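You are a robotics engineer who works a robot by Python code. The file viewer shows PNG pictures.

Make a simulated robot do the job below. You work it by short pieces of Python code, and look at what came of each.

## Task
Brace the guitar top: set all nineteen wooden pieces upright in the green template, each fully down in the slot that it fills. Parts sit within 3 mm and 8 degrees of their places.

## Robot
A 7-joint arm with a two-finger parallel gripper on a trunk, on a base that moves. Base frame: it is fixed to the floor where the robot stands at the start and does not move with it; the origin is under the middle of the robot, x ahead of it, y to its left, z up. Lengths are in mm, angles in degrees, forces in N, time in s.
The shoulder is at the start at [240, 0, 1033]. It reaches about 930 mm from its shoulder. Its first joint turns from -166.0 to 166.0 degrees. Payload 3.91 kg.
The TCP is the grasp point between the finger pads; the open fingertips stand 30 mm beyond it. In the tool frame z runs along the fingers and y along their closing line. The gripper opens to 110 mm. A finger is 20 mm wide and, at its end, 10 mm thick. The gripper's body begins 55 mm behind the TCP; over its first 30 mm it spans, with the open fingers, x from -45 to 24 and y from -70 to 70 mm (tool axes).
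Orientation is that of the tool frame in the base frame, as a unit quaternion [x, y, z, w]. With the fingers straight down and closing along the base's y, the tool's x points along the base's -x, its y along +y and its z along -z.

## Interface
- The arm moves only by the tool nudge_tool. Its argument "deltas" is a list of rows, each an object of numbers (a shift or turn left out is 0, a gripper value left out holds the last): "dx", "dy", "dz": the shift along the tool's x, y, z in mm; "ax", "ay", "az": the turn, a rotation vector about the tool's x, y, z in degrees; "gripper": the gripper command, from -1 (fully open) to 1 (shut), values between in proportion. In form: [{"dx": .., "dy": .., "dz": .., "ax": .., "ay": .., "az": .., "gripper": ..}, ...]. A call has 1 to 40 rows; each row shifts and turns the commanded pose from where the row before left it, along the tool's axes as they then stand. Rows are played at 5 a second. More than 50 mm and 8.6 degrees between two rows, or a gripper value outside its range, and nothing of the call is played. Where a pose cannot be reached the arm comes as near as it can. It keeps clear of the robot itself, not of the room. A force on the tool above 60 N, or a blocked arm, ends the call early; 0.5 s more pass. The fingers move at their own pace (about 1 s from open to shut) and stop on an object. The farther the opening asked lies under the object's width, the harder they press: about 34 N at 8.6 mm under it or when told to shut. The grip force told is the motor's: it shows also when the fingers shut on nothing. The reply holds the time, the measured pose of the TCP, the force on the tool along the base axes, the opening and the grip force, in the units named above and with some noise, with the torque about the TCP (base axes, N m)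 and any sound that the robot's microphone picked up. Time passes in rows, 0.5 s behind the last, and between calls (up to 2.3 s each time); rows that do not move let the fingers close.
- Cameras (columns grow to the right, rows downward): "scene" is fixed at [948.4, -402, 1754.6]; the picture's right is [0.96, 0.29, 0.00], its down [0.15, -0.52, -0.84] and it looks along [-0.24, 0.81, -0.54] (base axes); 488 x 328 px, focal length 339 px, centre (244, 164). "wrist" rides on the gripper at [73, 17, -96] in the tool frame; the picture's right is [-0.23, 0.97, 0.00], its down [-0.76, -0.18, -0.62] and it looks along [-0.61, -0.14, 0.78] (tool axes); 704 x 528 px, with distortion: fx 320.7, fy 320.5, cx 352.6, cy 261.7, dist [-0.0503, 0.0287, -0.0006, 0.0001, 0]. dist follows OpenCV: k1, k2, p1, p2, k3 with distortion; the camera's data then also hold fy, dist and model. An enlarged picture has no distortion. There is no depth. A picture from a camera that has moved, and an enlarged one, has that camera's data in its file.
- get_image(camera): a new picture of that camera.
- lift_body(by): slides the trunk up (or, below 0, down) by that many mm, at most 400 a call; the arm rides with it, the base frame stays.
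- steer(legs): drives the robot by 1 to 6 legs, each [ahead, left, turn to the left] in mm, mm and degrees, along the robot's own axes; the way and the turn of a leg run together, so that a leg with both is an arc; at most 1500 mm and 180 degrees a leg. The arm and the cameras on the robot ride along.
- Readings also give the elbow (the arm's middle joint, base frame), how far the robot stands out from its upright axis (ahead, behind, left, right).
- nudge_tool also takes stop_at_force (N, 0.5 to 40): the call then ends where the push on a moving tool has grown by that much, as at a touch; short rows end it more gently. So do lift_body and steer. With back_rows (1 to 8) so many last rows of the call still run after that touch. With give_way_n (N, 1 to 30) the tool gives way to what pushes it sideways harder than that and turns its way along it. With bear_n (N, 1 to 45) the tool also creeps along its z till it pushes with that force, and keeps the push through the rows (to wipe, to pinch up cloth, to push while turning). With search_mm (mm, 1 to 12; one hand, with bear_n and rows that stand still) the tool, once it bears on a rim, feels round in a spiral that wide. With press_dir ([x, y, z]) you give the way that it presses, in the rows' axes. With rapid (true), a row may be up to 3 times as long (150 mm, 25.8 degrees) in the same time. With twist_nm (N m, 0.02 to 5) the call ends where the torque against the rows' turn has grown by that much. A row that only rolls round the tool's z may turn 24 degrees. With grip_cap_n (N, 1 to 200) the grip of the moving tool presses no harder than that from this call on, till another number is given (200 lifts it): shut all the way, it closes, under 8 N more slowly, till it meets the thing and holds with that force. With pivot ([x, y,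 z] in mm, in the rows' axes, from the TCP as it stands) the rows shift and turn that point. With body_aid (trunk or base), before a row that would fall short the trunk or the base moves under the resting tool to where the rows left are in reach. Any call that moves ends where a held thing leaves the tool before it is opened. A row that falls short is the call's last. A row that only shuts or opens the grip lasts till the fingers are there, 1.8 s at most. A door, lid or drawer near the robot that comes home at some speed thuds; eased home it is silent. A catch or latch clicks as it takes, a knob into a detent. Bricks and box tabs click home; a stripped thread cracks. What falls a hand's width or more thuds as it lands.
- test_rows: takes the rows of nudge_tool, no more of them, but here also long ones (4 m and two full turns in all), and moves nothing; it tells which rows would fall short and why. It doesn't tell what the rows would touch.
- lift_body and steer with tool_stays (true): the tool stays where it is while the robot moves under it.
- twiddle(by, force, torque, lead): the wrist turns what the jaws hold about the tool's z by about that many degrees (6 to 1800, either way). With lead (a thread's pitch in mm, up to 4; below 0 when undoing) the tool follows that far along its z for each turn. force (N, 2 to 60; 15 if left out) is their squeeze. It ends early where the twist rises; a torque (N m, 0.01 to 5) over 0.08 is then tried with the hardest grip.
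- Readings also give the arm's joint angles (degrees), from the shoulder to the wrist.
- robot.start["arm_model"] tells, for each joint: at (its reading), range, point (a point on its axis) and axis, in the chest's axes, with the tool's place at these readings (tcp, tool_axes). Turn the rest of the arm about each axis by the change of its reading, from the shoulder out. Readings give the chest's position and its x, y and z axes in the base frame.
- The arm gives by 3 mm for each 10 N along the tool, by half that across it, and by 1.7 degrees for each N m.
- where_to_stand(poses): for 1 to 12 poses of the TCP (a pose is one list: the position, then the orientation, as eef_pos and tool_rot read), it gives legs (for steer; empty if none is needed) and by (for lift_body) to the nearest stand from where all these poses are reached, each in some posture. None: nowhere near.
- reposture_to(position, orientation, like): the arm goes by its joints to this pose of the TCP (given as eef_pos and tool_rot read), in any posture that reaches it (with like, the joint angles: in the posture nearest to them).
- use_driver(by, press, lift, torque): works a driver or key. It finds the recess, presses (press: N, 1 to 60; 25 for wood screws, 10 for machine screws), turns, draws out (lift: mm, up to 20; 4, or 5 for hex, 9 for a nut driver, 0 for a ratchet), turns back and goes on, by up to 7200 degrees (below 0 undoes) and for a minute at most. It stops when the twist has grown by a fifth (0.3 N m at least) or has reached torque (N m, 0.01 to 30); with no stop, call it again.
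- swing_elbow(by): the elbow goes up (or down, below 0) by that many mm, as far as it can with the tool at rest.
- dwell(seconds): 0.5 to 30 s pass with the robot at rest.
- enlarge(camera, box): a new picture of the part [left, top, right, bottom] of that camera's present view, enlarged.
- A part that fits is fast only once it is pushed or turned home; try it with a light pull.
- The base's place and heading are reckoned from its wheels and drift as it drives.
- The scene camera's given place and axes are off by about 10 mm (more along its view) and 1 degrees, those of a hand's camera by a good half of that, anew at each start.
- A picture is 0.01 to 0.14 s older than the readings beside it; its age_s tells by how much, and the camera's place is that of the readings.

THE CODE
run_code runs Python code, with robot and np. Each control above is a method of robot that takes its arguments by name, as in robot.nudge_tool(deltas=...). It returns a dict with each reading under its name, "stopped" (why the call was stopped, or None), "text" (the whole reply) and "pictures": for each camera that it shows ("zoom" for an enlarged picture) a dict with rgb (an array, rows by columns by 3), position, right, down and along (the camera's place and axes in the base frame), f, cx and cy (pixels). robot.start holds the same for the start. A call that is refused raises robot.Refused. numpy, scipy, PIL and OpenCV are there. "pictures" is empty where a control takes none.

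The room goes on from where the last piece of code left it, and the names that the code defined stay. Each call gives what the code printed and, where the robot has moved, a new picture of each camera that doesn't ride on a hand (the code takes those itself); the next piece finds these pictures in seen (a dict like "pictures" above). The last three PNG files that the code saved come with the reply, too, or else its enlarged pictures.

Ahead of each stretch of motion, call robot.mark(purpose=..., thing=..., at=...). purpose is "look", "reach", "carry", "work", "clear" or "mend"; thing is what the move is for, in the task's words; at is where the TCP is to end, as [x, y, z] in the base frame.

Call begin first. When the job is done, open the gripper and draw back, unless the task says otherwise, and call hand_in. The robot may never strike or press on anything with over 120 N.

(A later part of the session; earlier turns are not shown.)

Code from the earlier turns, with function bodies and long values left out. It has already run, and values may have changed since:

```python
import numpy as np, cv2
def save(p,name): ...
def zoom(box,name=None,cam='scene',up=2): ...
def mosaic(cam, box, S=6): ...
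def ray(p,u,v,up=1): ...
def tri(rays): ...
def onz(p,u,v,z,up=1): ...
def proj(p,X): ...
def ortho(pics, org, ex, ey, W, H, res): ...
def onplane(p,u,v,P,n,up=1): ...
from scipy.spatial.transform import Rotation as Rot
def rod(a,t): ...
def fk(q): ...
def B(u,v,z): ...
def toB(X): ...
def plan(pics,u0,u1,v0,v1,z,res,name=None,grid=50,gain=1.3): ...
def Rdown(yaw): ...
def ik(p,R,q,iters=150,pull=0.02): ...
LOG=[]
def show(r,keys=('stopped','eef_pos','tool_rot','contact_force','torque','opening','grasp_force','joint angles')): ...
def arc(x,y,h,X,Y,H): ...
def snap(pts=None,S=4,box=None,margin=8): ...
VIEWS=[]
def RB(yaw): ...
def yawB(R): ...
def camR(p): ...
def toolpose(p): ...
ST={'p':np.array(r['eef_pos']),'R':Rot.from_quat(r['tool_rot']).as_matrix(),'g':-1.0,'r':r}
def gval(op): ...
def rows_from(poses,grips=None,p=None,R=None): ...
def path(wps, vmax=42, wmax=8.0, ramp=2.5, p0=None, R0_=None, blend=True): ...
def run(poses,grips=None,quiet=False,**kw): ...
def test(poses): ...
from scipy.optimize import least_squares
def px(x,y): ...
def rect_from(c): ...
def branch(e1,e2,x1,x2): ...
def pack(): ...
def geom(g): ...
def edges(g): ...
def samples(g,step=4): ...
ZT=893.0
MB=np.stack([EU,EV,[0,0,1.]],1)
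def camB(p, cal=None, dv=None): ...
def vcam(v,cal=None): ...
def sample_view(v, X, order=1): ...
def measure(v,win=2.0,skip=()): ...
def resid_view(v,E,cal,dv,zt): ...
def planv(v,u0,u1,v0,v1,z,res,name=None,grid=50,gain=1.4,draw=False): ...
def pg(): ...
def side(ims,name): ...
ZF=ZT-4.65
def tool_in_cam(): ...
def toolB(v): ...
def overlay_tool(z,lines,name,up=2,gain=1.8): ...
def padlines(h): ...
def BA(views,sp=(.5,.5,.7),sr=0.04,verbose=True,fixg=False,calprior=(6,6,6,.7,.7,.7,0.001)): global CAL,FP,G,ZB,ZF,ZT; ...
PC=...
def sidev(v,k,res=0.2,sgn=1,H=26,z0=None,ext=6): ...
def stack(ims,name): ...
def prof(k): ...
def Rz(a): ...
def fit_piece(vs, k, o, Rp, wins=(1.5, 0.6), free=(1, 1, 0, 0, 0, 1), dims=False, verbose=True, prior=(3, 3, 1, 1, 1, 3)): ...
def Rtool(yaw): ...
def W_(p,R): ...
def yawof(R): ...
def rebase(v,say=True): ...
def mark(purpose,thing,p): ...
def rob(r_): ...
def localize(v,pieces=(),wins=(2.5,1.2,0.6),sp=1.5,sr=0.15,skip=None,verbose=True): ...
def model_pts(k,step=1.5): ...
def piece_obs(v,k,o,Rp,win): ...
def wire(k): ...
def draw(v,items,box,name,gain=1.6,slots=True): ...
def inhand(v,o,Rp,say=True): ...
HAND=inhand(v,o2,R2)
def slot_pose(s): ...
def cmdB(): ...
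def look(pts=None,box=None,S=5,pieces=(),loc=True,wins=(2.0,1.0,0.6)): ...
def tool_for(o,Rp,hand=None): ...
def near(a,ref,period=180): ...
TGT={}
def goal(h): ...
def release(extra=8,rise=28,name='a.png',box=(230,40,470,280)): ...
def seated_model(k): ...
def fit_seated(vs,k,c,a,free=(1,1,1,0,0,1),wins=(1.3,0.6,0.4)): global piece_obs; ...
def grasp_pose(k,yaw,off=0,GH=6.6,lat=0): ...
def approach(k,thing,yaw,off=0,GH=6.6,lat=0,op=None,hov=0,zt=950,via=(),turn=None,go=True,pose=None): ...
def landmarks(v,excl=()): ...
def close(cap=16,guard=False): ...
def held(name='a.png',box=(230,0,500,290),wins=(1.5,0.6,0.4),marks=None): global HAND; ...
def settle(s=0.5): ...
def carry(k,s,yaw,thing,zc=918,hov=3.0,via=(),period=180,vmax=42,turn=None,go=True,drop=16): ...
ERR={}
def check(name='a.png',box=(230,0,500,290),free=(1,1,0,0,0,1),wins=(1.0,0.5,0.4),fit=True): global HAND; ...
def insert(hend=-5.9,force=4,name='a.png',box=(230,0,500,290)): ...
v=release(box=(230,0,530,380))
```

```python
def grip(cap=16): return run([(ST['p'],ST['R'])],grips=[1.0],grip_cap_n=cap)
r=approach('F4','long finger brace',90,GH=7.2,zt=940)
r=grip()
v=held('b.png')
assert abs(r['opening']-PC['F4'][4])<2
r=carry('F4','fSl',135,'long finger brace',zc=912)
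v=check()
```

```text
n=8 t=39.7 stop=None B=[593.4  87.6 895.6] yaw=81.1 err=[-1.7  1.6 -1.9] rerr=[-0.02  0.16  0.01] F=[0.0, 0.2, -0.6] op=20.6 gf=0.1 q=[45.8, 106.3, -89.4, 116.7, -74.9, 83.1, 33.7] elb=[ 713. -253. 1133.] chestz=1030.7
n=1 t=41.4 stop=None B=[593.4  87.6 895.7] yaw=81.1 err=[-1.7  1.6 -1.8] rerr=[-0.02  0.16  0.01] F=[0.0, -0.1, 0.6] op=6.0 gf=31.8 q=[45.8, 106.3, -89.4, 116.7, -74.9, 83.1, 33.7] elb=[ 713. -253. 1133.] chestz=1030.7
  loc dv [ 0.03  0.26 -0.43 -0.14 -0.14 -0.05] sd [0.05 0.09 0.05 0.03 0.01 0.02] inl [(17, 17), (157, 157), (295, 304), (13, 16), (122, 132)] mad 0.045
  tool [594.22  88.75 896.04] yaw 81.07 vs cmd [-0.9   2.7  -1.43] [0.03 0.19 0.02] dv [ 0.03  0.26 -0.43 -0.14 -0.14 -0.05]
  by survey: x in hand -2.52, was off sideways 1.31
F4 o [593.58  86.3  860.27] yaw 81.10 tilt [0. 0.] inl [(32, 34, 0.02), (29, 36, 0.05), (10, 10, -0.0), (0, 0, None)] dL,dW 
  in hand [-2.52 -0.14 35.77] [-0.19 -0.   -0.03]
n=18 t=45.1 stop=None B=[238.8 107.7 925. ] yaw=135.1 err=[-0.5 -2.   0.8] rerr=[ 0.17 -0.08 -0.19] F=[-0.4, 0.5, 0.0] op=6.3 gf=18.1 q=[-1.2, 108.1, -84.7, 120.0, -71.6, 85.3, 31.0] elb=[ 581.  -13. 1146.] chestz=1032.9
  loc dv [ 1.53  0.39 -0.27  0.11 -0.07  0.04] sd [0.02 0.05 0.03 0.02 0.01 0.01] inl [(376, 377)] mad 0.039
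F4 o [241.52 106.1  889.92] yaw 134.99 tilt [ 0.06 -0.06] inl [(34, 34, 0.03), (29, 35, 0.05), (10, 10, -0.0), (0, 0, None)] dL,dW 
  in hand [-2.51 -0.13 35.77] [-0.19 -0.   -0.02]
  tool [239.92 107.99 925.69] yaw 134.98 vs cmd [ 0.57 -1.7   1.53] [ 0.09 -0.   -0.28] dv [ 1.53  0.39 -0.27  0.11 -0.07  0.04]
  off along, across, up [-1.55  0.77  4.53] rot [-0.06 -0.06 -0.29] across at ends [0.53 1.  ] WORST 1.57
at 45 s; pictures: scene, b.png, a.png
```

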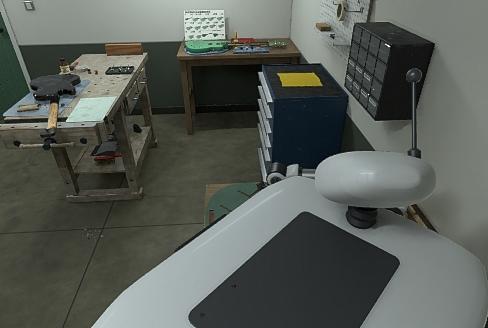

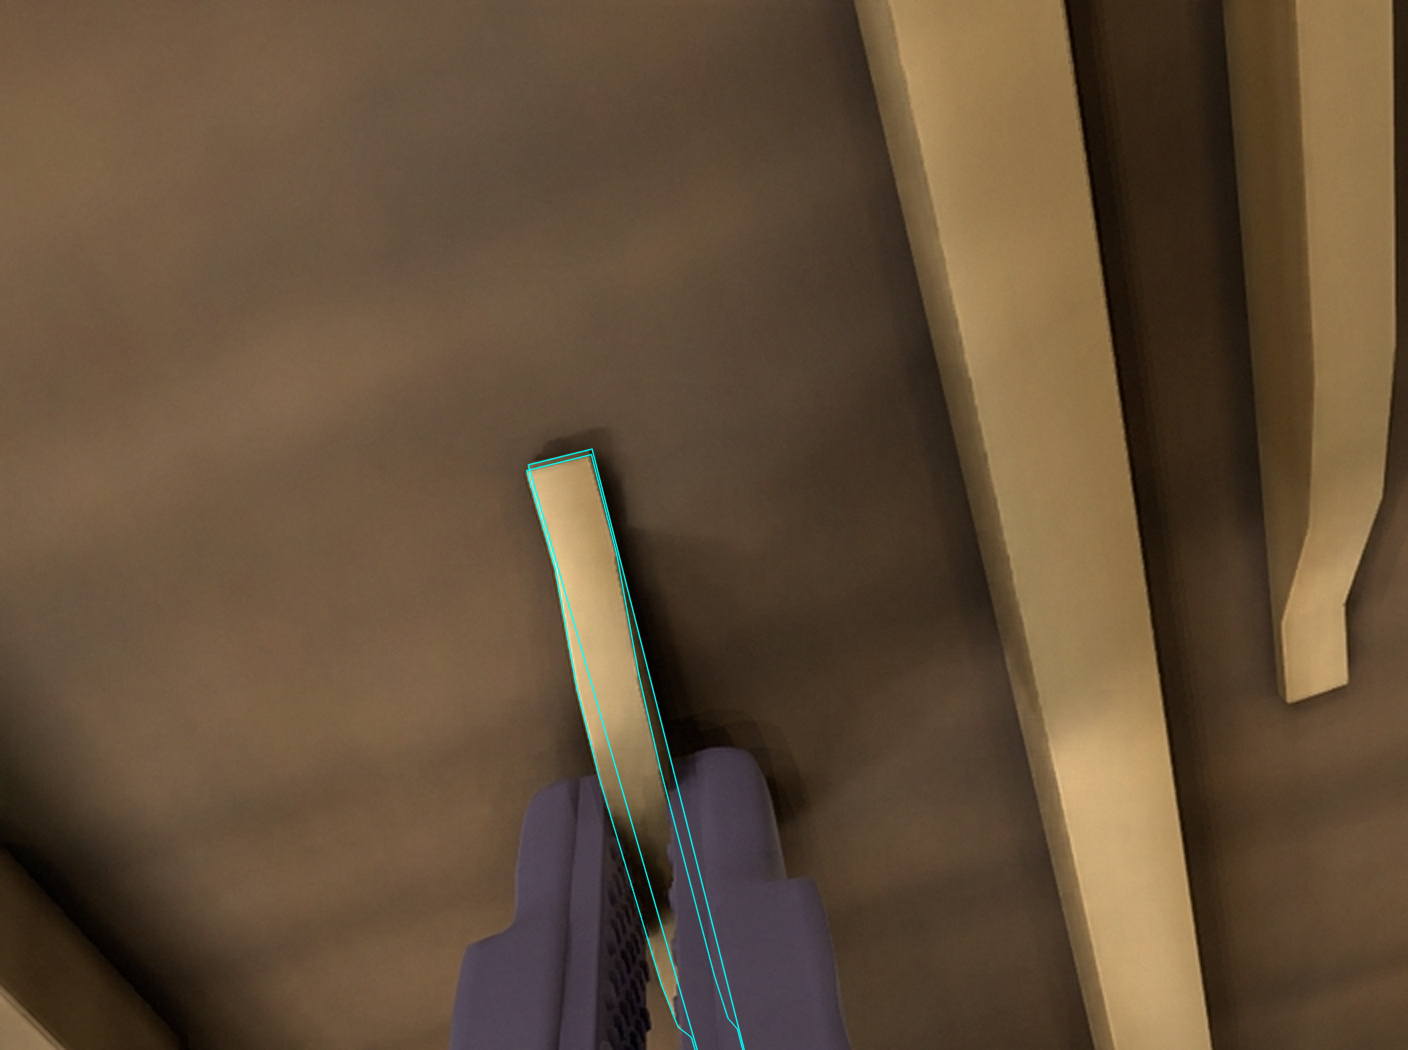

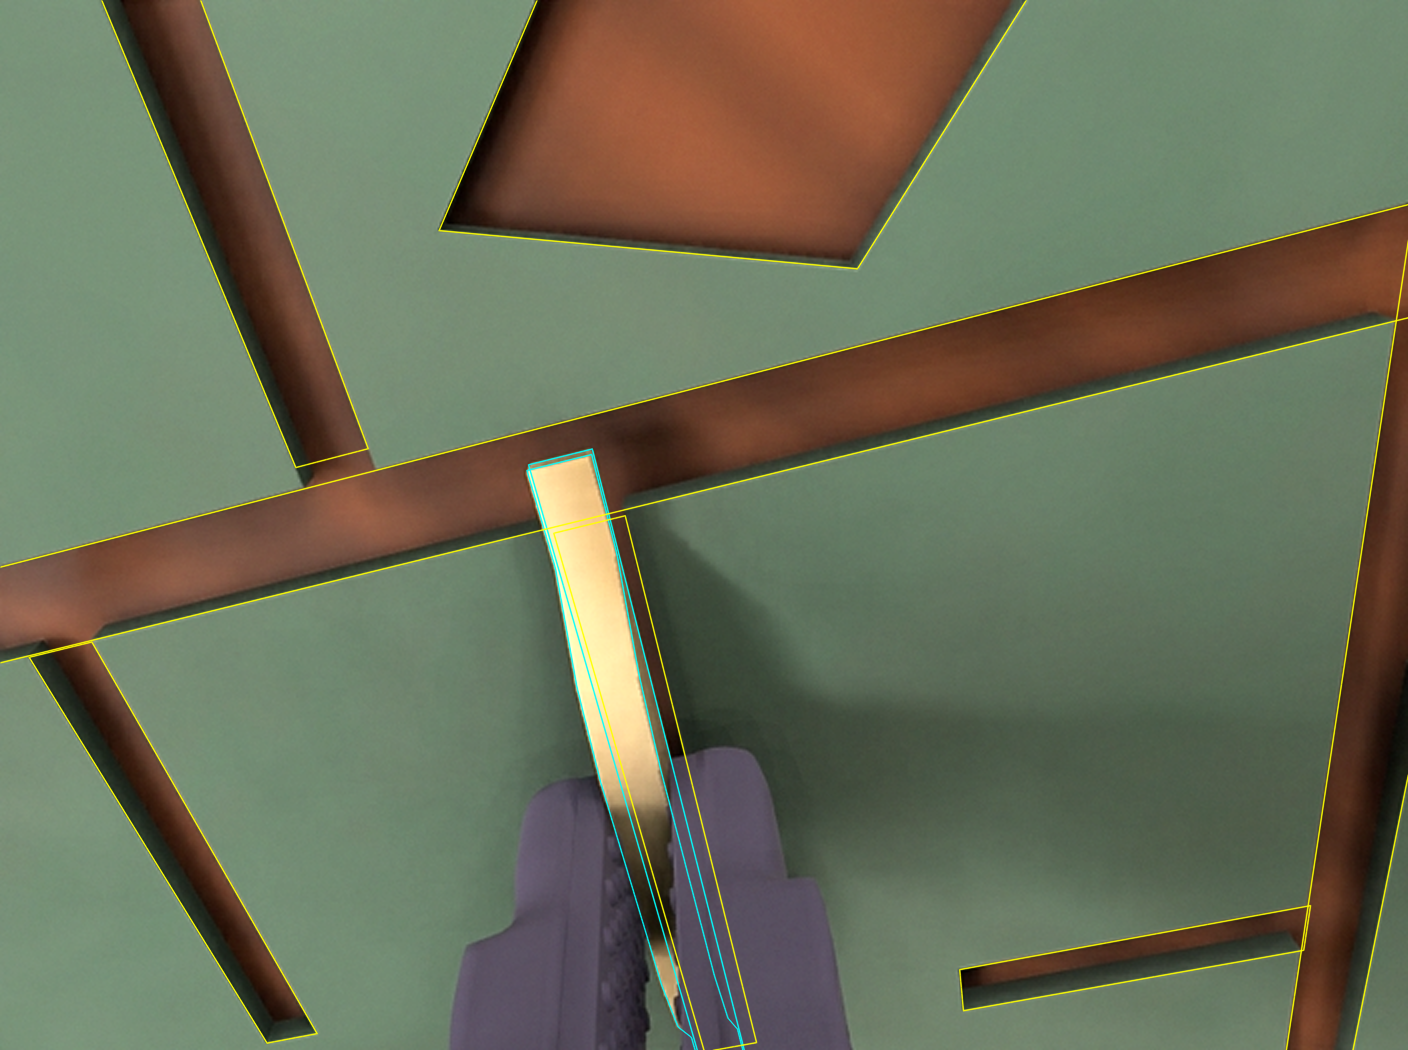

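```python
def align(tol=0.42,h=1.6,tries=3,**kw):
    for i in range(tries):
        if ERR['worst']<=tol: return True
        h0=ERR['e'][2]; h1=min(h,max(h0-0.4,0.9))
        g=W_(*goal(h1)); run([W_(*goal(max(h1,h0-0.6*(h0-h1)))),g,g,g],quiet=True); check(**kw)
    return ERR['worst']<=tol+0.1
if align():
    v=insert(name='b.png')
```

```text
loc dv [-0.9  -1.32 -0.02  0.04 -0.01  0.06] sd [0.02 0.05 0.03 0.02 0.01 0.01] inl [(368, 371)] mad 0.04
F4 o [240.77 107.73 886.47] yaw 135.49 tilt [ 0.07 -0.06] inl [(34, 36, 0.03), (29, 35, 0.05), (10, 10, -0.0), (0, 0, None)] dL,dW 
  in hand [-2.51 -0.12 35.77] [-0.19 -0.   -0.01]
  tool [239.15 109.61 922.24] yaw 135.47 vs cmd [-0.19 -0.07 -0.52] [0.09 0.01 0.2 ] dv [-0.9  -1.32 -0.02  0.04 -0.01  0.06]
  off along, across, up [0.13 0.13 1.08] rot [-0.06 -0.07  0.2 ] across at ends [ 0.29 -0.03] WORST 0.29
n=5 t=47.8 stop=stopped in row 5: the force on the tool changed by as much as was asked; the commanded pose now lies on the row's line, as far along as the tool got B=[238.5 110.2 915.3] yaw=135.3 err=[-0.8  0.6  0. ] rerr=[-0.05 -0.03  0.01] F=[-0.2, -0.1, 0.6] op=6.3 gf=17.7 q=[-1.4, 107.5, -85.9, 120.0, -72.4, 84.7, 30.7] elb=[ 578.   -8. 1144.] chestz=1032.8
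  loc dv [ 0.64 -0.91  0.28  0.09 -0.01  0.05] sd [0.02 0.06 0.03 0.02 0.01 0.01] inl [(352, 356)] mad 0.04
  tool [240.05 109.65 916.65] yaw 135.19 vs cmd [ 1.55 -0.58  1.35] [-0.08  0.07 -0.1 ] dv [ 0.64 -0.91  0.28  0.09 -0.01  0.05]
  off along, across, up [-0.56 -0.39 -4.5 ] rot [ 0.14  0.06 -0.09] across at ends [-0.46 -0.32] WORST 0.56
at 48 s; pictures: scene, a.png, b.png
```

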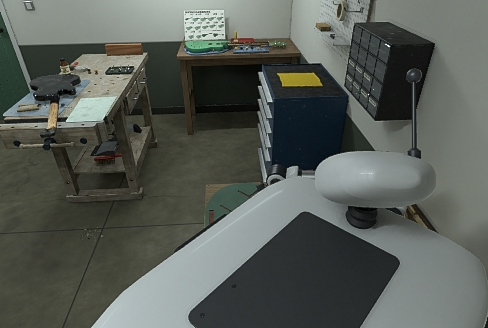

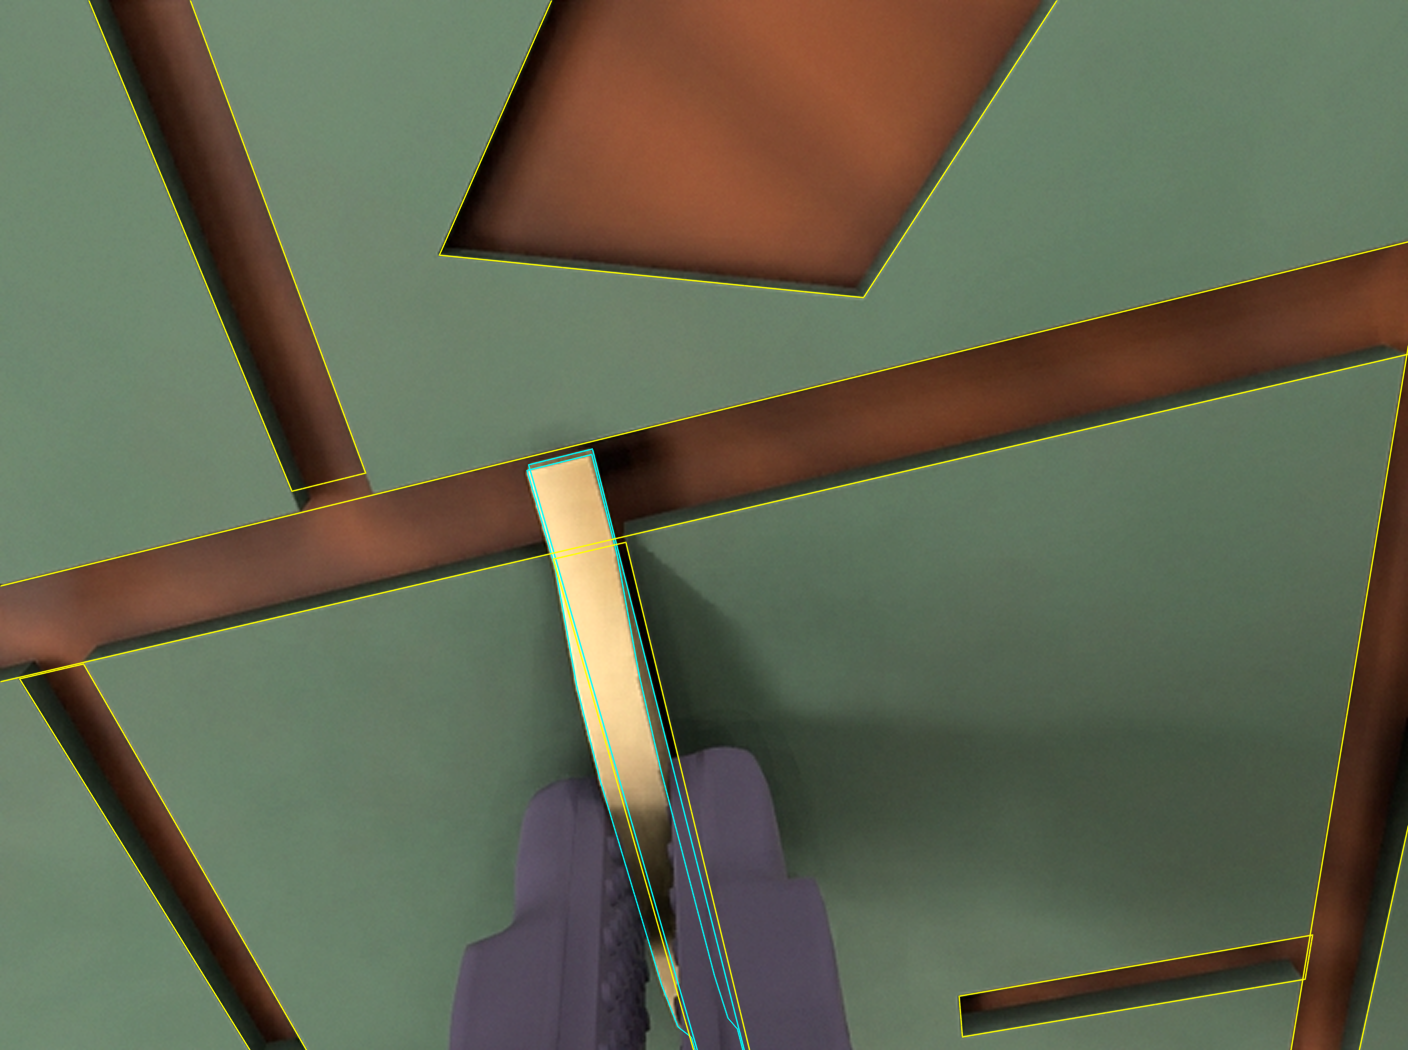

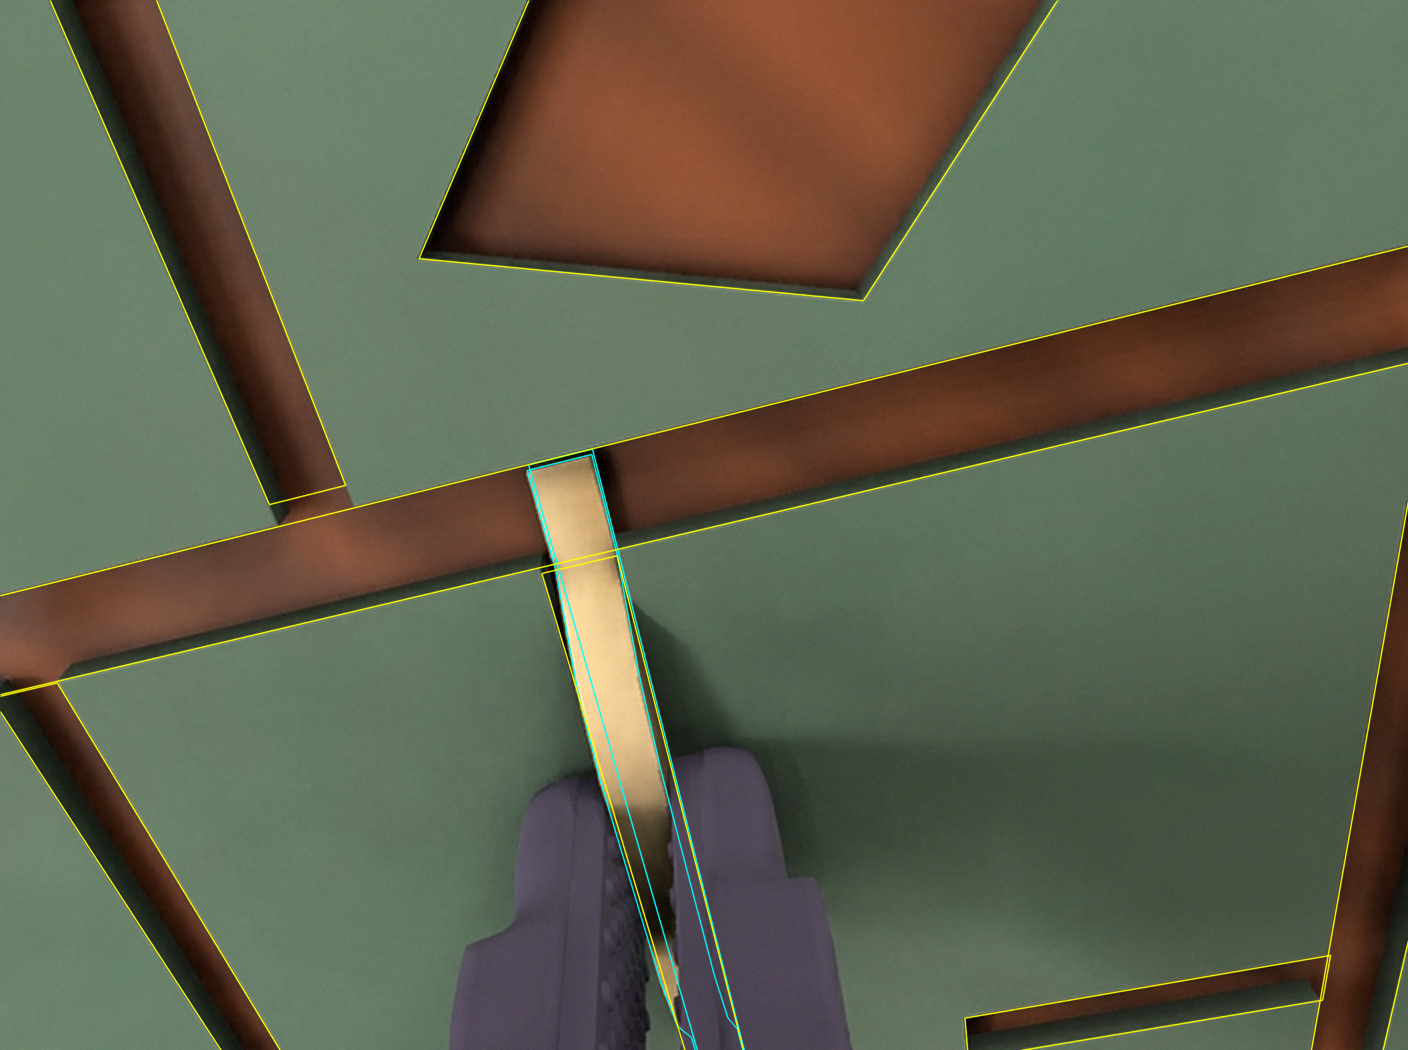

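```python
v=release(name='c.png',box=(230,0,530,340))
def cycle(k,s,thing,yp,ys,GH=7.9,off=0,via_in=(),via_out=(),zt=942,zc=914,op=None,lat=0,turn_in=None,turn_out=None,cap=16):
    r=approach(k,thing,yp,GH=GH,off=off,zt=zt,via=via_in,op=op,lat=lat,turn=turn_in); assert r is not None and not r['stopped']
    r=grip(cap); v=held('a.png'); assert abs(r['opening']-PC[k][4])<2 and abs(HAND[0][1])<0.6
    r=carry(k,s,ys,thing,zc=zc,via=via_out,turn=turn_out); assert r is not None and not r['stopped']
    v=check(name='a.png'); return finish()
def finish(**kw):
    if not align(name='a.png',**kw): print('NOT ALIGNED'); return False
    v=insert(name='b.png')
    if ERR['e'][2]>-3.2: print('NOT DOWN'); return False
    v=release(name='c.png',box=(230,0,530,340)); return True
cycle('F5','fSs','short finger brace',193,225)
```

```text
n=5 t=49.6 stop=None B=[238.9 108.4 942.1] yaw=135.3 err=[-1.2 -1.3 -2.6] rerr=[ 0.1  -0.03  0.1 ] F=[-0.1, 0.4, -0.1] op=15.1 gf=0.0 q=[-1.1, 109.2, -82.8, 118.8, -69.4, 86.8, 30.0] elb=[ 579.  -13. 1154.] chestz=1032.9
  loc dv [-0.12 -0.42 -0.89  0.07 -0.08 -0.02] sd [0.03 0.05 0.03 0.02 0.01 0.01] inl [(415, 416)] mad 0.036
  tool [239.82 109.5  943.5 ] yaw 135.20 vs cmd [-0.23 -0.15 -1.15] [-0.01 -0.    0.01] dv [-0.12 -0.42 -0.89  0.07 -0.08 -0.02]
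F4 o [242.58 106.25 879.02] yaw 135.37 tilt [0. 0.] inl [(60, 60, -0.01), (25, 26, -0.11), (0, 0, None), (7, 7, 0.02)] dL,dW 
  seated: along, across, above floor [-2.2  -0.08 -1.73] rot [0.   0.   0.08]
n=12 t=52.3 stop=None B=[575.8  21.4 898.7] yaw=-166.5 err=[-1.  -0.6  0.5] rerr=[ 0.11  0.03 -0.17] F=[-0.1, 0.0, 0.1] op=21.1 gf=0.1 q=[54.2, 94.7, -79.9, 129.1, -80.0, 94.7, -73.1] elb=[ 728. -308. 1067.] chestz=1032.9
n=1 t=53.4 stop=None B=[574.9  21.5 899.9] yaw=-166.5 err=[-1.8 -0.5  1.7] rerr=[ 0.11  0.03 -0.17] F=[0.0, -0.1, -0.4] op=6.2 gf=14.8 q=[54.1, 94.7, -79.9, 129.0, -80.0, 94.7, -73.1] elb=[ 729. -303. 1070.] chestz=1032.9
  loc dv [ 0.64  2.63 -1.6   0.06 -0.2  -0.  ] sd [0.28 0.35 0.24 0.06 0.05 0.07] inl [(0, 0), (4, 5), (239, 260), (62, 63)] mad 0.054
  tool [576.37  22.95 899.43] yaw -166.50 vs cmd [-0.39  0.99  1.25] [ 0.03 -0.24 -0.16] dv [ 0.64  2.63 -1.6   0.06 -0.2  -0.  ]
  by survey: x in hand -0.15, was off sideways -1.05
F5 o [576.53  23.12 860.27] yaw -166.41 tilt [0. 0.] inl [(21, 27, -0.0), (18, 19, 0.01), (0, 3, -0.52), (0, 0, None)] dL,dW 
  in hand [-0.03  0.14 39.16] [-0.02  0.25 -0.09]
n=17 t=56.9 stop=None B=[317.4 120.9 928.4] yaw=-134.5 err=[-0.3 -2.4  0.9] rerr=[-0.25 -0.04  0.32] F=[0.1, -0.3, -0.3] op=6.2 gf=14.5 q=[9.6, 102.7, -81.1, 120.7, -74.5, 91.2, -68.5] elb=[ 632.  -51. 1118.] chestz=1032.9
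  loc dv [-0.4  -0.58  0.89  0.08  0.13 -0.01] sd [0.05 0.03 0.05 0.01 0.02 0.01] inl [(267, 273)] mad 0.04
F5 o [317.93 120.51 889.1 ] yaw -134.34 tilt [0.25 0.18] inl [(25, 25, 0.01), (18, 18, -0.0), (0, 10, -0.4), (0, 0, None)] dL,dW 
  in hand [-0.07  0.18 39.16] [-0.03  0.25 -0.25]
  tool [317.9  120.44 928.25] yaw -134.59 vs cmd [ 0.23 -2.93  0.7 ] [-0.3   0.04  0.25] dv [-0.4  -0.58  0.89  0.08  0.13 -0.01]
  off along, across, up [2.05 2.32 3.7 ] rot [ 0.19 -0.25  0.42] across at ends [2.53 2.11] WORST 2.53
  loc dv [ 0.48  0.36  0.15  0.02  0.01 -0.04] sd [0.05 0.03 0.05 0.01 0.02 0.01] inl [(273, 279)] mad 0.04
F5 o [318.2  124.24 886.97] yaw -134.84 tilt [-0.16 -0.13] inl [(25, 26, 0.01), (17, 17, 0.01), (0, 10, -0.35), (0, 0, None)] dL,dW 
  in hand [-0.12  0.16 39.16] [-0.03  0.25 -0.26]
  tool [318.09 123.8  926.13] yaw -135.10 vs cmd [ 0.42  0.48 -0.02] [ 0.2  -0.02 -0.09] dv [ 0.48  0.36  0.15  0.02  0.01 -0.04]
  off along, across, up [-0.79 -0.12  1.58] rot [-0.13  0.16 -0.09] across at ends [-0.16 -0.08] WORST 0.80
  loc dv [-0.98  0.53  0.96  0.03  0.04 -0.02] sd [0.05 0.03 0.05 0.01 0.02 0.01] inl [(268, 271)] mad 0.041
F5 o [316.83 122.93 885.78] yaw -134.78 tilt [0.16 0.19] inl [(25, 26, 0.01), (17, 17, 0.0), (0, 0, None), (0, 0, None)] dL,dW 
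  in hand [-0.16  0.18 39.16] [-0.03  0.25 -0.34]
  tool [316.7  122.76 924.94] yaw -135.12 vs cmd [-0.93 -0.53 -0.79] [-0.25 -0.02 -0.11] dv [-0.98  0.53  0.96  0.03  0.04 -0.02]
  off along, across, up [ 1.1  -0.17  0.39] rot [ 0.19 -0.16 -0.03] across at ends [-0.18 -0.15] WORST 1.10
  loc dv [ 0.1  -0.67 -0.21 -0.06  0.03 -0.07] sd [0.05 0.03 0.05 0.01 0.02 0.01] inl [(272, 280)] mad 0.041
F5 o [316.78 123.99 886.87] yaw -134.89 tilt [-0.13 -0.16] inl [(25, 25, 0.05), (17, 18, 0.04), (3, 10, -0.25), (0, 0, None)] dL,dW 
  in hand [-0.21  0.18 39.16] [-0.03  0.25 -0.23]
  tool [316.65 123.47 926.02] yaw -135.12 vs cmd [-0.96  0.22  0.57] [ 0.21  0.02 -0.02] dv [ 0.1  -0.67 -0.21 -0.06  0.03 -0.07]
  off along, across, up [ 0.38 -0.95  1.47] rot [-0.16  0.13 -0.14] across at ends [-1.02 -0.88] WORST 1.02
NOT ALIGNED
at 60 s; pictures: scene, c.png, a.png
```

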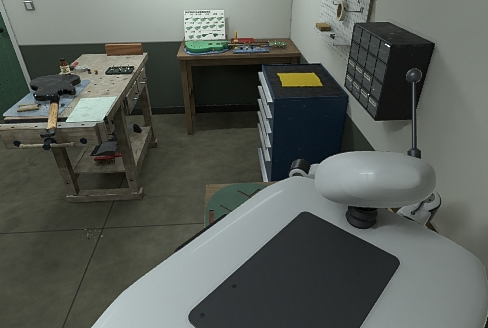

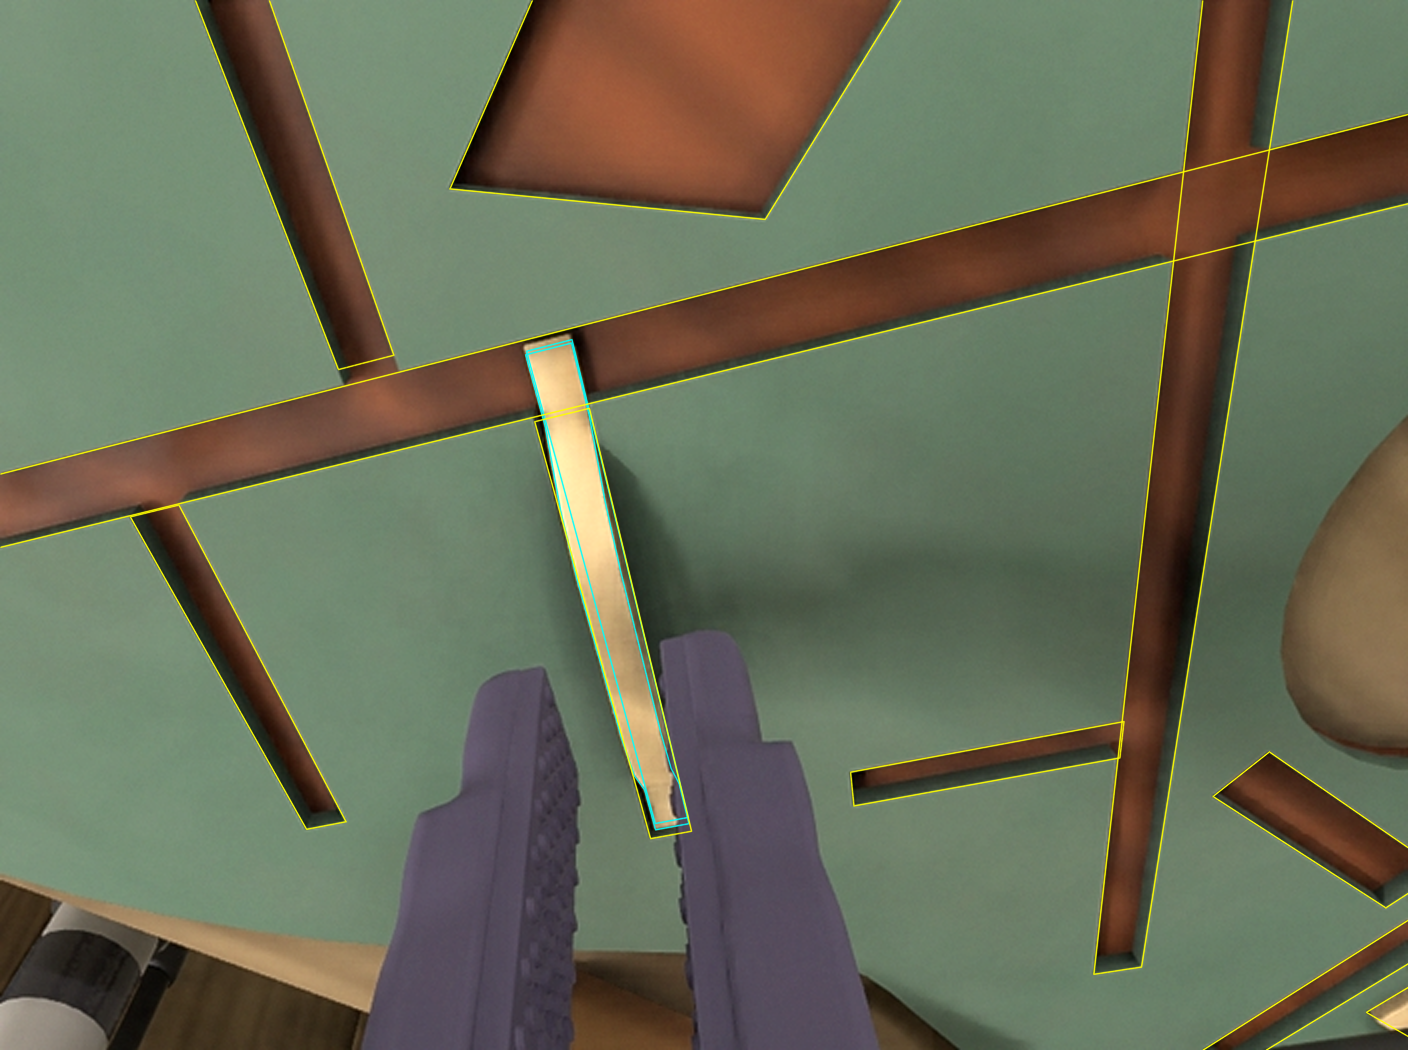

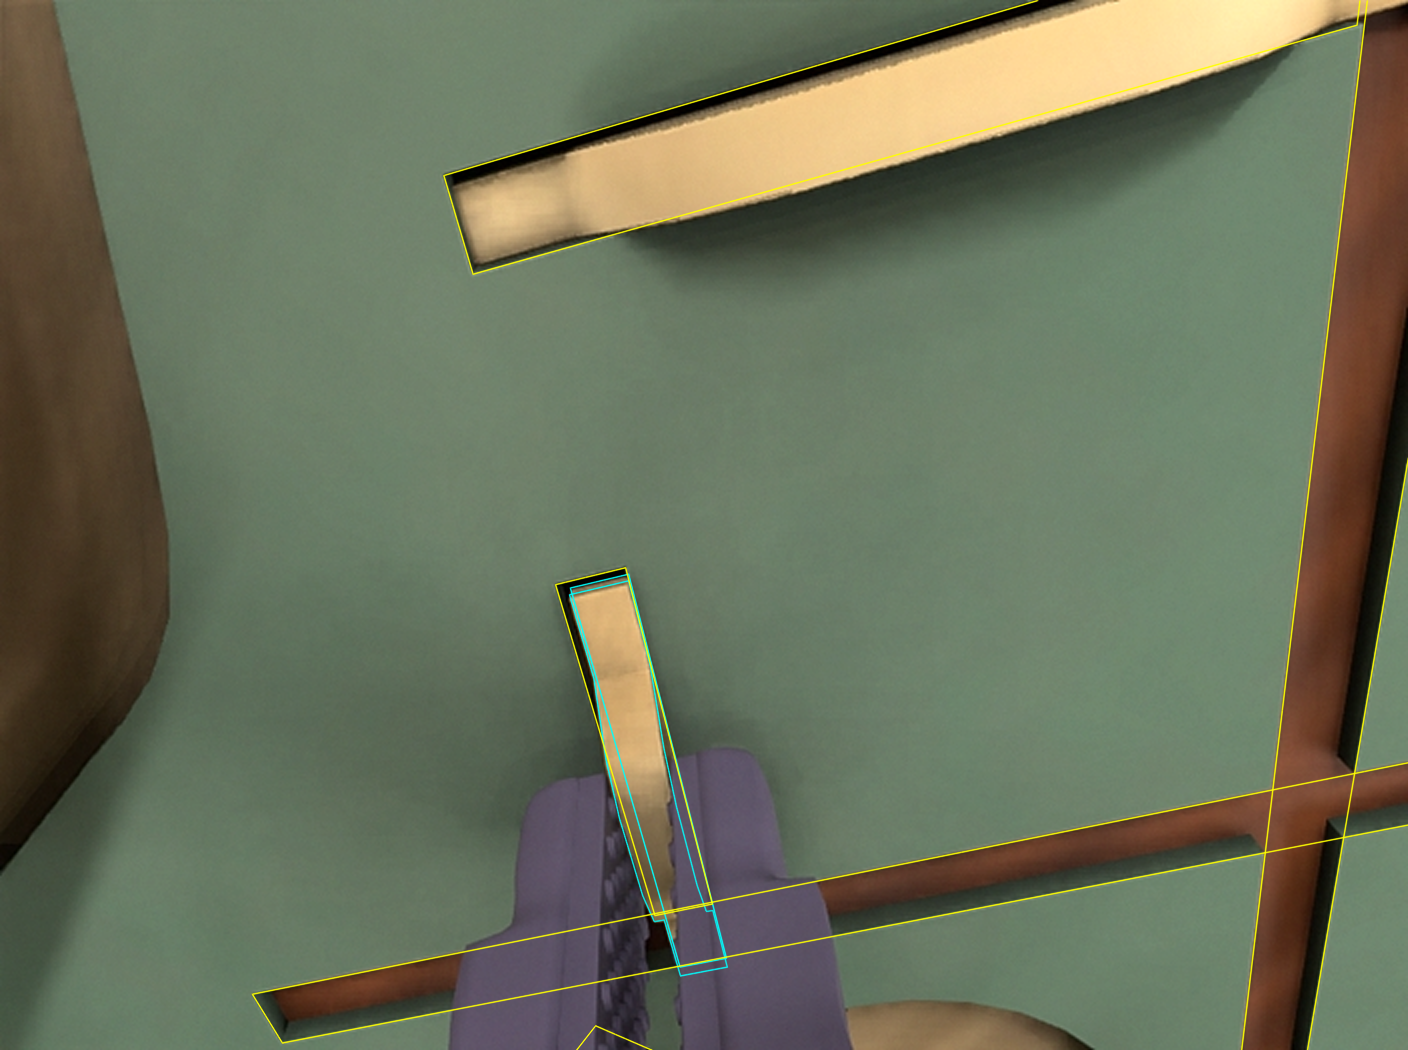

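```python
for r_ in LOG[-4:]: print(r_['t'],r_['joint angles'],toB(r_['eef_pos']).round(1),r_['tool_rot'],r_['chest position'],r_['chest axes'],toB(r_['elbow']).round(1),r_['robot x, y, heading'])
for v in VIEWS[-4:]:
    p,R=toolB(v); print(p.round(2),np.degrees(Rot.from_matrix(R@Rtool(225).T).as_rotvec()).round(2))
def jacB(r_):
    q=np.array(r_['joint angles']); t,Rr,pts,axs=fk(q); Rc=MB.T@np.array(r_['chest axes']).T
    return np.vstack([(Rc@np.cross(axs,t-pts).T)*np.pi/180,Rc@axs.T])
J=jacB(LOG[-1]); print(J.round(2))
fit_seated(VIEWS[-1],'F4',*slot_pose('fSl'))
```

```text
56.9 [9.6, 102.7, -81.1, 120.7, -74.5, 91.2, -68.5] [317.4 120.9 928.4] [-0.546, 0.838, -0.001, 0.001] [1008.8, 68.2, 1032.9] [[0.4164, 0.9092, 0.0], [-0.9092, 0.4164, 0.0], [0.0, 0.0, 1.0]] [ 632.1  -50.9 1117.6] [952.5, -60.1, 65.3]
57.8 [9.5, 102.6, -81.5, 120.6, -75.3, 90.8, -68.2] [317.8 123.3 924.9] [-0.542, 0.84, 0.003, 0.003] [1008.8, 68.2, 1032.9] [[0.4164, 0.9092, 0.0], [-0.9092, 0.4164, 0.0], [0.0, 0.0, 1.0]] [ 634.3  -50.  1117.3] [952.5, -60.1, 65.3]
58.7 [9.3, 102.6, -81.7, 120.5, -75.0, 90.9, -68.0] [317.  122.7 923.7] [-0.542, 0.841, -0.001, 0.002] [1008.8, 68.1, 1032.8] [[0.4164, 0.9092, 0.0], [-0.9092, 0.4164, 0.0], [0.0, 0.0, 1.0]] [ 635.7  -48.2 1118. ] [952.5, -60.1, 65.3]
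59.6 [9.4, 102.7, -81.5, 120.6, -75.3, 90.7, -67.9] [316.  124.3 925.6] [-0.542, 0.84, 0.004, 0.002] [1008.8, 68.1, 1032.9] [[0.4164, 0.9092, 0.0], [-0.9092, 0.4164, 0.0], [0.0, 0.0, 1.0]] [ 633.3  -51.9 1118.1] [952.5, -60.1, 65.3]
[317.9  120.44 928.25] [-0.15 -0.15  0.41]
[318.09 123.8  926.13] [ 0.36 -0.21 -0.1 ]
[316.7  122.76 924.94] [-0.09 -0.21 -0.12]
[316.65 123.47 926.02] [ 0.37 -0.17 -0.12]
[[ 7.07  1.53 -2.61 -2.11 -1.4   3.29 -0.  ]
 [ 0.9   1.08  1.29 -5.65 -3.29 -1.4   0.  ]
 [ 0.    3.35  6.13 -1.64 -0.03 -0.    0.  ]
 [ 0.    0.58  0.8  -0.09 -0.92 -0.39  0.  ]
 [ 0.   -0.82  0.56 -0.25  0.39 -0.92  0.01]
 [-1.    0.    0.22  0.96  0.01 -0.01 -1.  ]]
F4 o [241.79 107.66 880.04] yaw 135.22 tilt [0. 0.] inl [(0, 0, None), (56, 56, 0.01), (0, 0, None), (10, 10, -0.0)] dL,dW 
  seated: along, across, above floor [-0.65 -0.53 -0.71] rot [ 0.    0.   -0.07]
at 60 s; pictures: none, as the robot has not moved
```

```python
v=VIEWS[-1]; pt,Rt=toolB(v); t,Rh=HAND; o,Rp=pt+Rt@t,Rt@Rh
draw(v,[('F5',o,Rp)],[290,135,380,200],'a.png',slots=False)
import matplotlib
```

```text
Traceback (most recent call last):
  File "code44", line 4, in <module>
    import matplotlib
ModuleNotFoundError: No module named 'matplotlib'
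at 60 s; pictures: a.png
```

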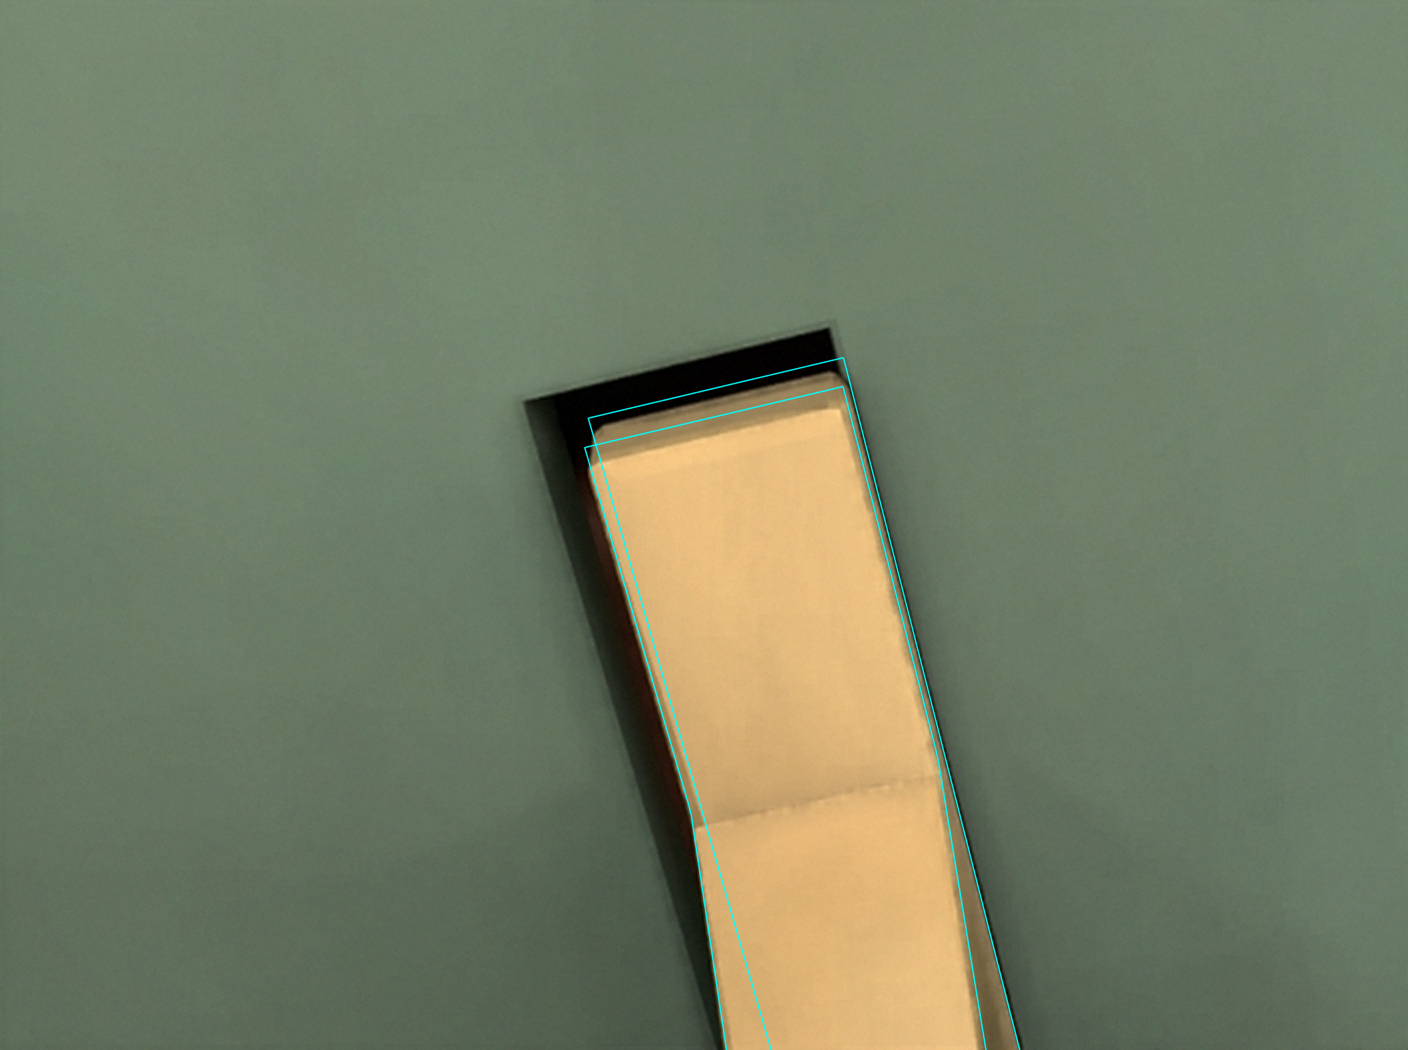

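```python
s=np.arange(-2,2.01,0.1); L=PC['F5'][3]
X=np.array([[o+Rp@np.array([L/2+ss,tt,2.0]) for tt in np.linspace(-2,2,9)] for ss in s])
for ss,c in zip(s,sample_view(v,X).mean(1)): print(round(ss,1),c.round(),end=' | ')
```

```text
-2.0 [135. 109.  73.] | -1.9 [135. 109.  73.] | -1.8 [135. 109.  73.] | -1.7 [135. 109.  73.] | -1.6 [135. 109.  73.] | -1.5 [135. 109.  73.] | -1.4 [135. 110.  74.] | -1.3 [136. 110.  74.] | -1.2 [136. 110.  74.] | -1.1 [138. 112.  75.] | -1.0 [140. 114.  76.] | -0.9 [140. 114.  75.] | -0.8 [140. 114.  75.] | -0.7 [139. 113.  74.] | -0.6 [138. 113.  75.] | -0.5 [131. 107.  72.] | -0.4 [105.  85.  54.] | -0.3 [96. 80. 52.] | -0.2 [88. 73. 49.] | -0.1 [87. 73. 50.] | 0.0 [87. 73. 51.] | 0.1 [85. 72. 50.] | 0.2 [82. 69. 49.] | 0.3 [70. 58. 41.] | 0.4 [66. 57. 43.] | 0.5 [24. 19. 11.] | 0.6 [2. 1. 0.] | 0.7 [2. 1. 0.] | 0.8 [2. 1. 1.] | 0.9 [2. 1. 1.] | 1.0 [2. 1. 0.] | 1.1 [2. 1. 1.] | 1.2 [2. 1. 1.] | 1.3 [2. 1. 1.] | 1.4 [1. 1. 0.] | 1.5 [10. 12.  8.] | 1.6 [49. 55. 47.] | 1.7 [56. 64. 53.] | 1.8 [59. 68. 56.] | 1.9 [61. 71. 58.] | 2.0 [62. 72. 59.] |
at 60 s; pictures: none, as the robot has not moved
```

```python
print([r_['contact_force'] for r_ in LOG[-4:]])
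def fit_piece(vs,k,o,Rp,wins=(1.5,0.6),free=(1,1,0,0,0,1),dims=False,verbose=True,prior=(3,3,1,1,1,3),endw=4):
    if isinstance(vs,dict): vs=[vs]
    o=np.array(o,float); fr=np.array(list(free)+[dims,dims],bool)
    for win in wins:
        OB=[piece_obs(v,k,o,Rp,win) for v in vs]; KK=np.concatenate([m[3][ob[:,0].astype(int)] for ob,m,C in OB]); wk=np.where(KK==2,endw,1.)
        def res(x):
            y=np.zeros(8);y[fr]=x; oo=o+Rp@y[:3]; RR=Rp@Rot.from_rotvec(np.radians(y[3:6])).as_matrix(); out=[]
            for ob,(P,N,T,K),C in OB:
                i=ob[:,0].astype(int); d=ob[:,1:]@RR; c=RR.T@(C-oo)
                up=np.cross(N[i],T[i]); t=((P[i]-c)*up).sum(1)/(d*up).sum(1); X=c+d*t[:,None]
                out.append(((X-P[i])*N[i]).sum(1)-np.where(K[i]<2,y[7],y[6])/2)
            return np.concatenate(out)
        pr=np.array(list(prior)+[1,1.])[fr]
        s0=least_squares(lambda x:np.r_[rob(res(x)/0.5)*wk,x/pr],np.zeros(fr.sum()),diff_step=None,x_scale=0.3,method='lm')
        s=least_squares(lambda x:np.r_[rob(res(x)/0.12)*wk,x/pr],s0.x); y=np.zeros(8);y[fr]=s.x; rr=res(s.x)
        o=o+Rp@y[:3]; Rp=Rp@Rot.from_rotvec(np.radians(y[3:6])).as_matrix()
    if verbose: print(' ',k,'o',o.round(2),'yaw %.2f'%yawof(Rp),'inl',[(int((np.abs(rr[KK==j])<0.25).sum()),int((KK==j).sum()),round(float(np.median(rr[KK==j])),2) if (KK==j).any() else None) for j in range(4)],('dL,dW',y[6:].round(2)) if dims else '')
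    return o,Rp
def goal(h,yawfix=None):
    # keep the present tilt; turn about the vertical only where the ends need it
    p,R=cmdB(); t,Rh=HAND; Rp=R@Rh; L=PC[TGT['k']][3]
    dy=(TGT['a']-yawof(Rp)+180)%360-180
    if yawfix is None: yawfix=abs(np.radians(dy))*L/2>0.2
    if yawfix: R=Rz(dy)@R
    return np.r_[TGT['c'],ZT+h]-R@t,R
v=check(name=None)
g=W_(*goal(ERR['e'][2]-0.2)); run([g,g,g,g]); v=check()
```

```text
[[0.1, -0.3, -0.3], [-0.2, -0.6, 0.2], [-0.4, -0.2, 0.2], [-0.6, -0.7, -0.5]]
  loc dv [ 0.1  -0.67 -0.21 -0.06  0.03 -0.07] sd [0.05 0.03 0.05 0.01 0.02 0.01] inl [(273, 280)] mad 0.041
  F5 o [316.93 124.19 886.87] yaw -134.77 inl [(27, 29, 0.04), (15, 17, 0.14), (10, 10, -0.0), (0, 0, None)] 
  in hand [-0.45  0.21 39.16] [-0.03  0.25 -0.35]
  tool [316.64 123.47 926.02] yaw -135.12 vs cmd [-0. -0.  0.] [-0. -0. -0.] dv [ 0.1  -0.67 -0.21 -0.06  0.03 -0.07]
  off along, across, up [ 0.14 -0.98  1.47] rot [-0.16  0.13 -0.02] across at ends [-0.99 -0.97] WORST 0.99
n=4 t=60.5 stop=None B=[317.9 122.1 926. ] yaw=-135.1 err=[ 0.5 -0.8  0.2] rerr=[-0.05  0.12  0.02] F=[-1.8, -1.2, -0.7] op=6.2 gf=14.9 q=[9.6, 102.6, -81.4, 120.8, -75.2, 90.7, -68.0] elb=[ 635.  -50. 1116.] chestz=1032.9
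  loc dv [-0.29  0.58 -0.87  0.05  0.06 -0.07] sd [0.05 0.03 0.05 0.01 0.02 0.01] inl [(269, 274)] mad 0.041
  F5 o [318.02 123.12 886.92] yaw -134.73 inl [(27, 28, -0.0), (17, 17, -0.0), (10, 10, -0.01), (0, 0, None)] 
  in hand [-0.45  0.18 39.16] [-0.03  0.25 -0.35]
  tool [317.76 122.46 926.07] yaw -135.09 vs cmd [ 0.32 -0.42  0.25] [-0.04  0.06  0.03] dv [-0.29  0.58 -0.87  0.05  0.06 -0.07]
  off along, across, up [0.13 0.54 1.52] rot [-0.18  0.06  0.02] across at ends [0.55 0.53] WORST 0.55
at 61 s; pictures: scene, a.png
```

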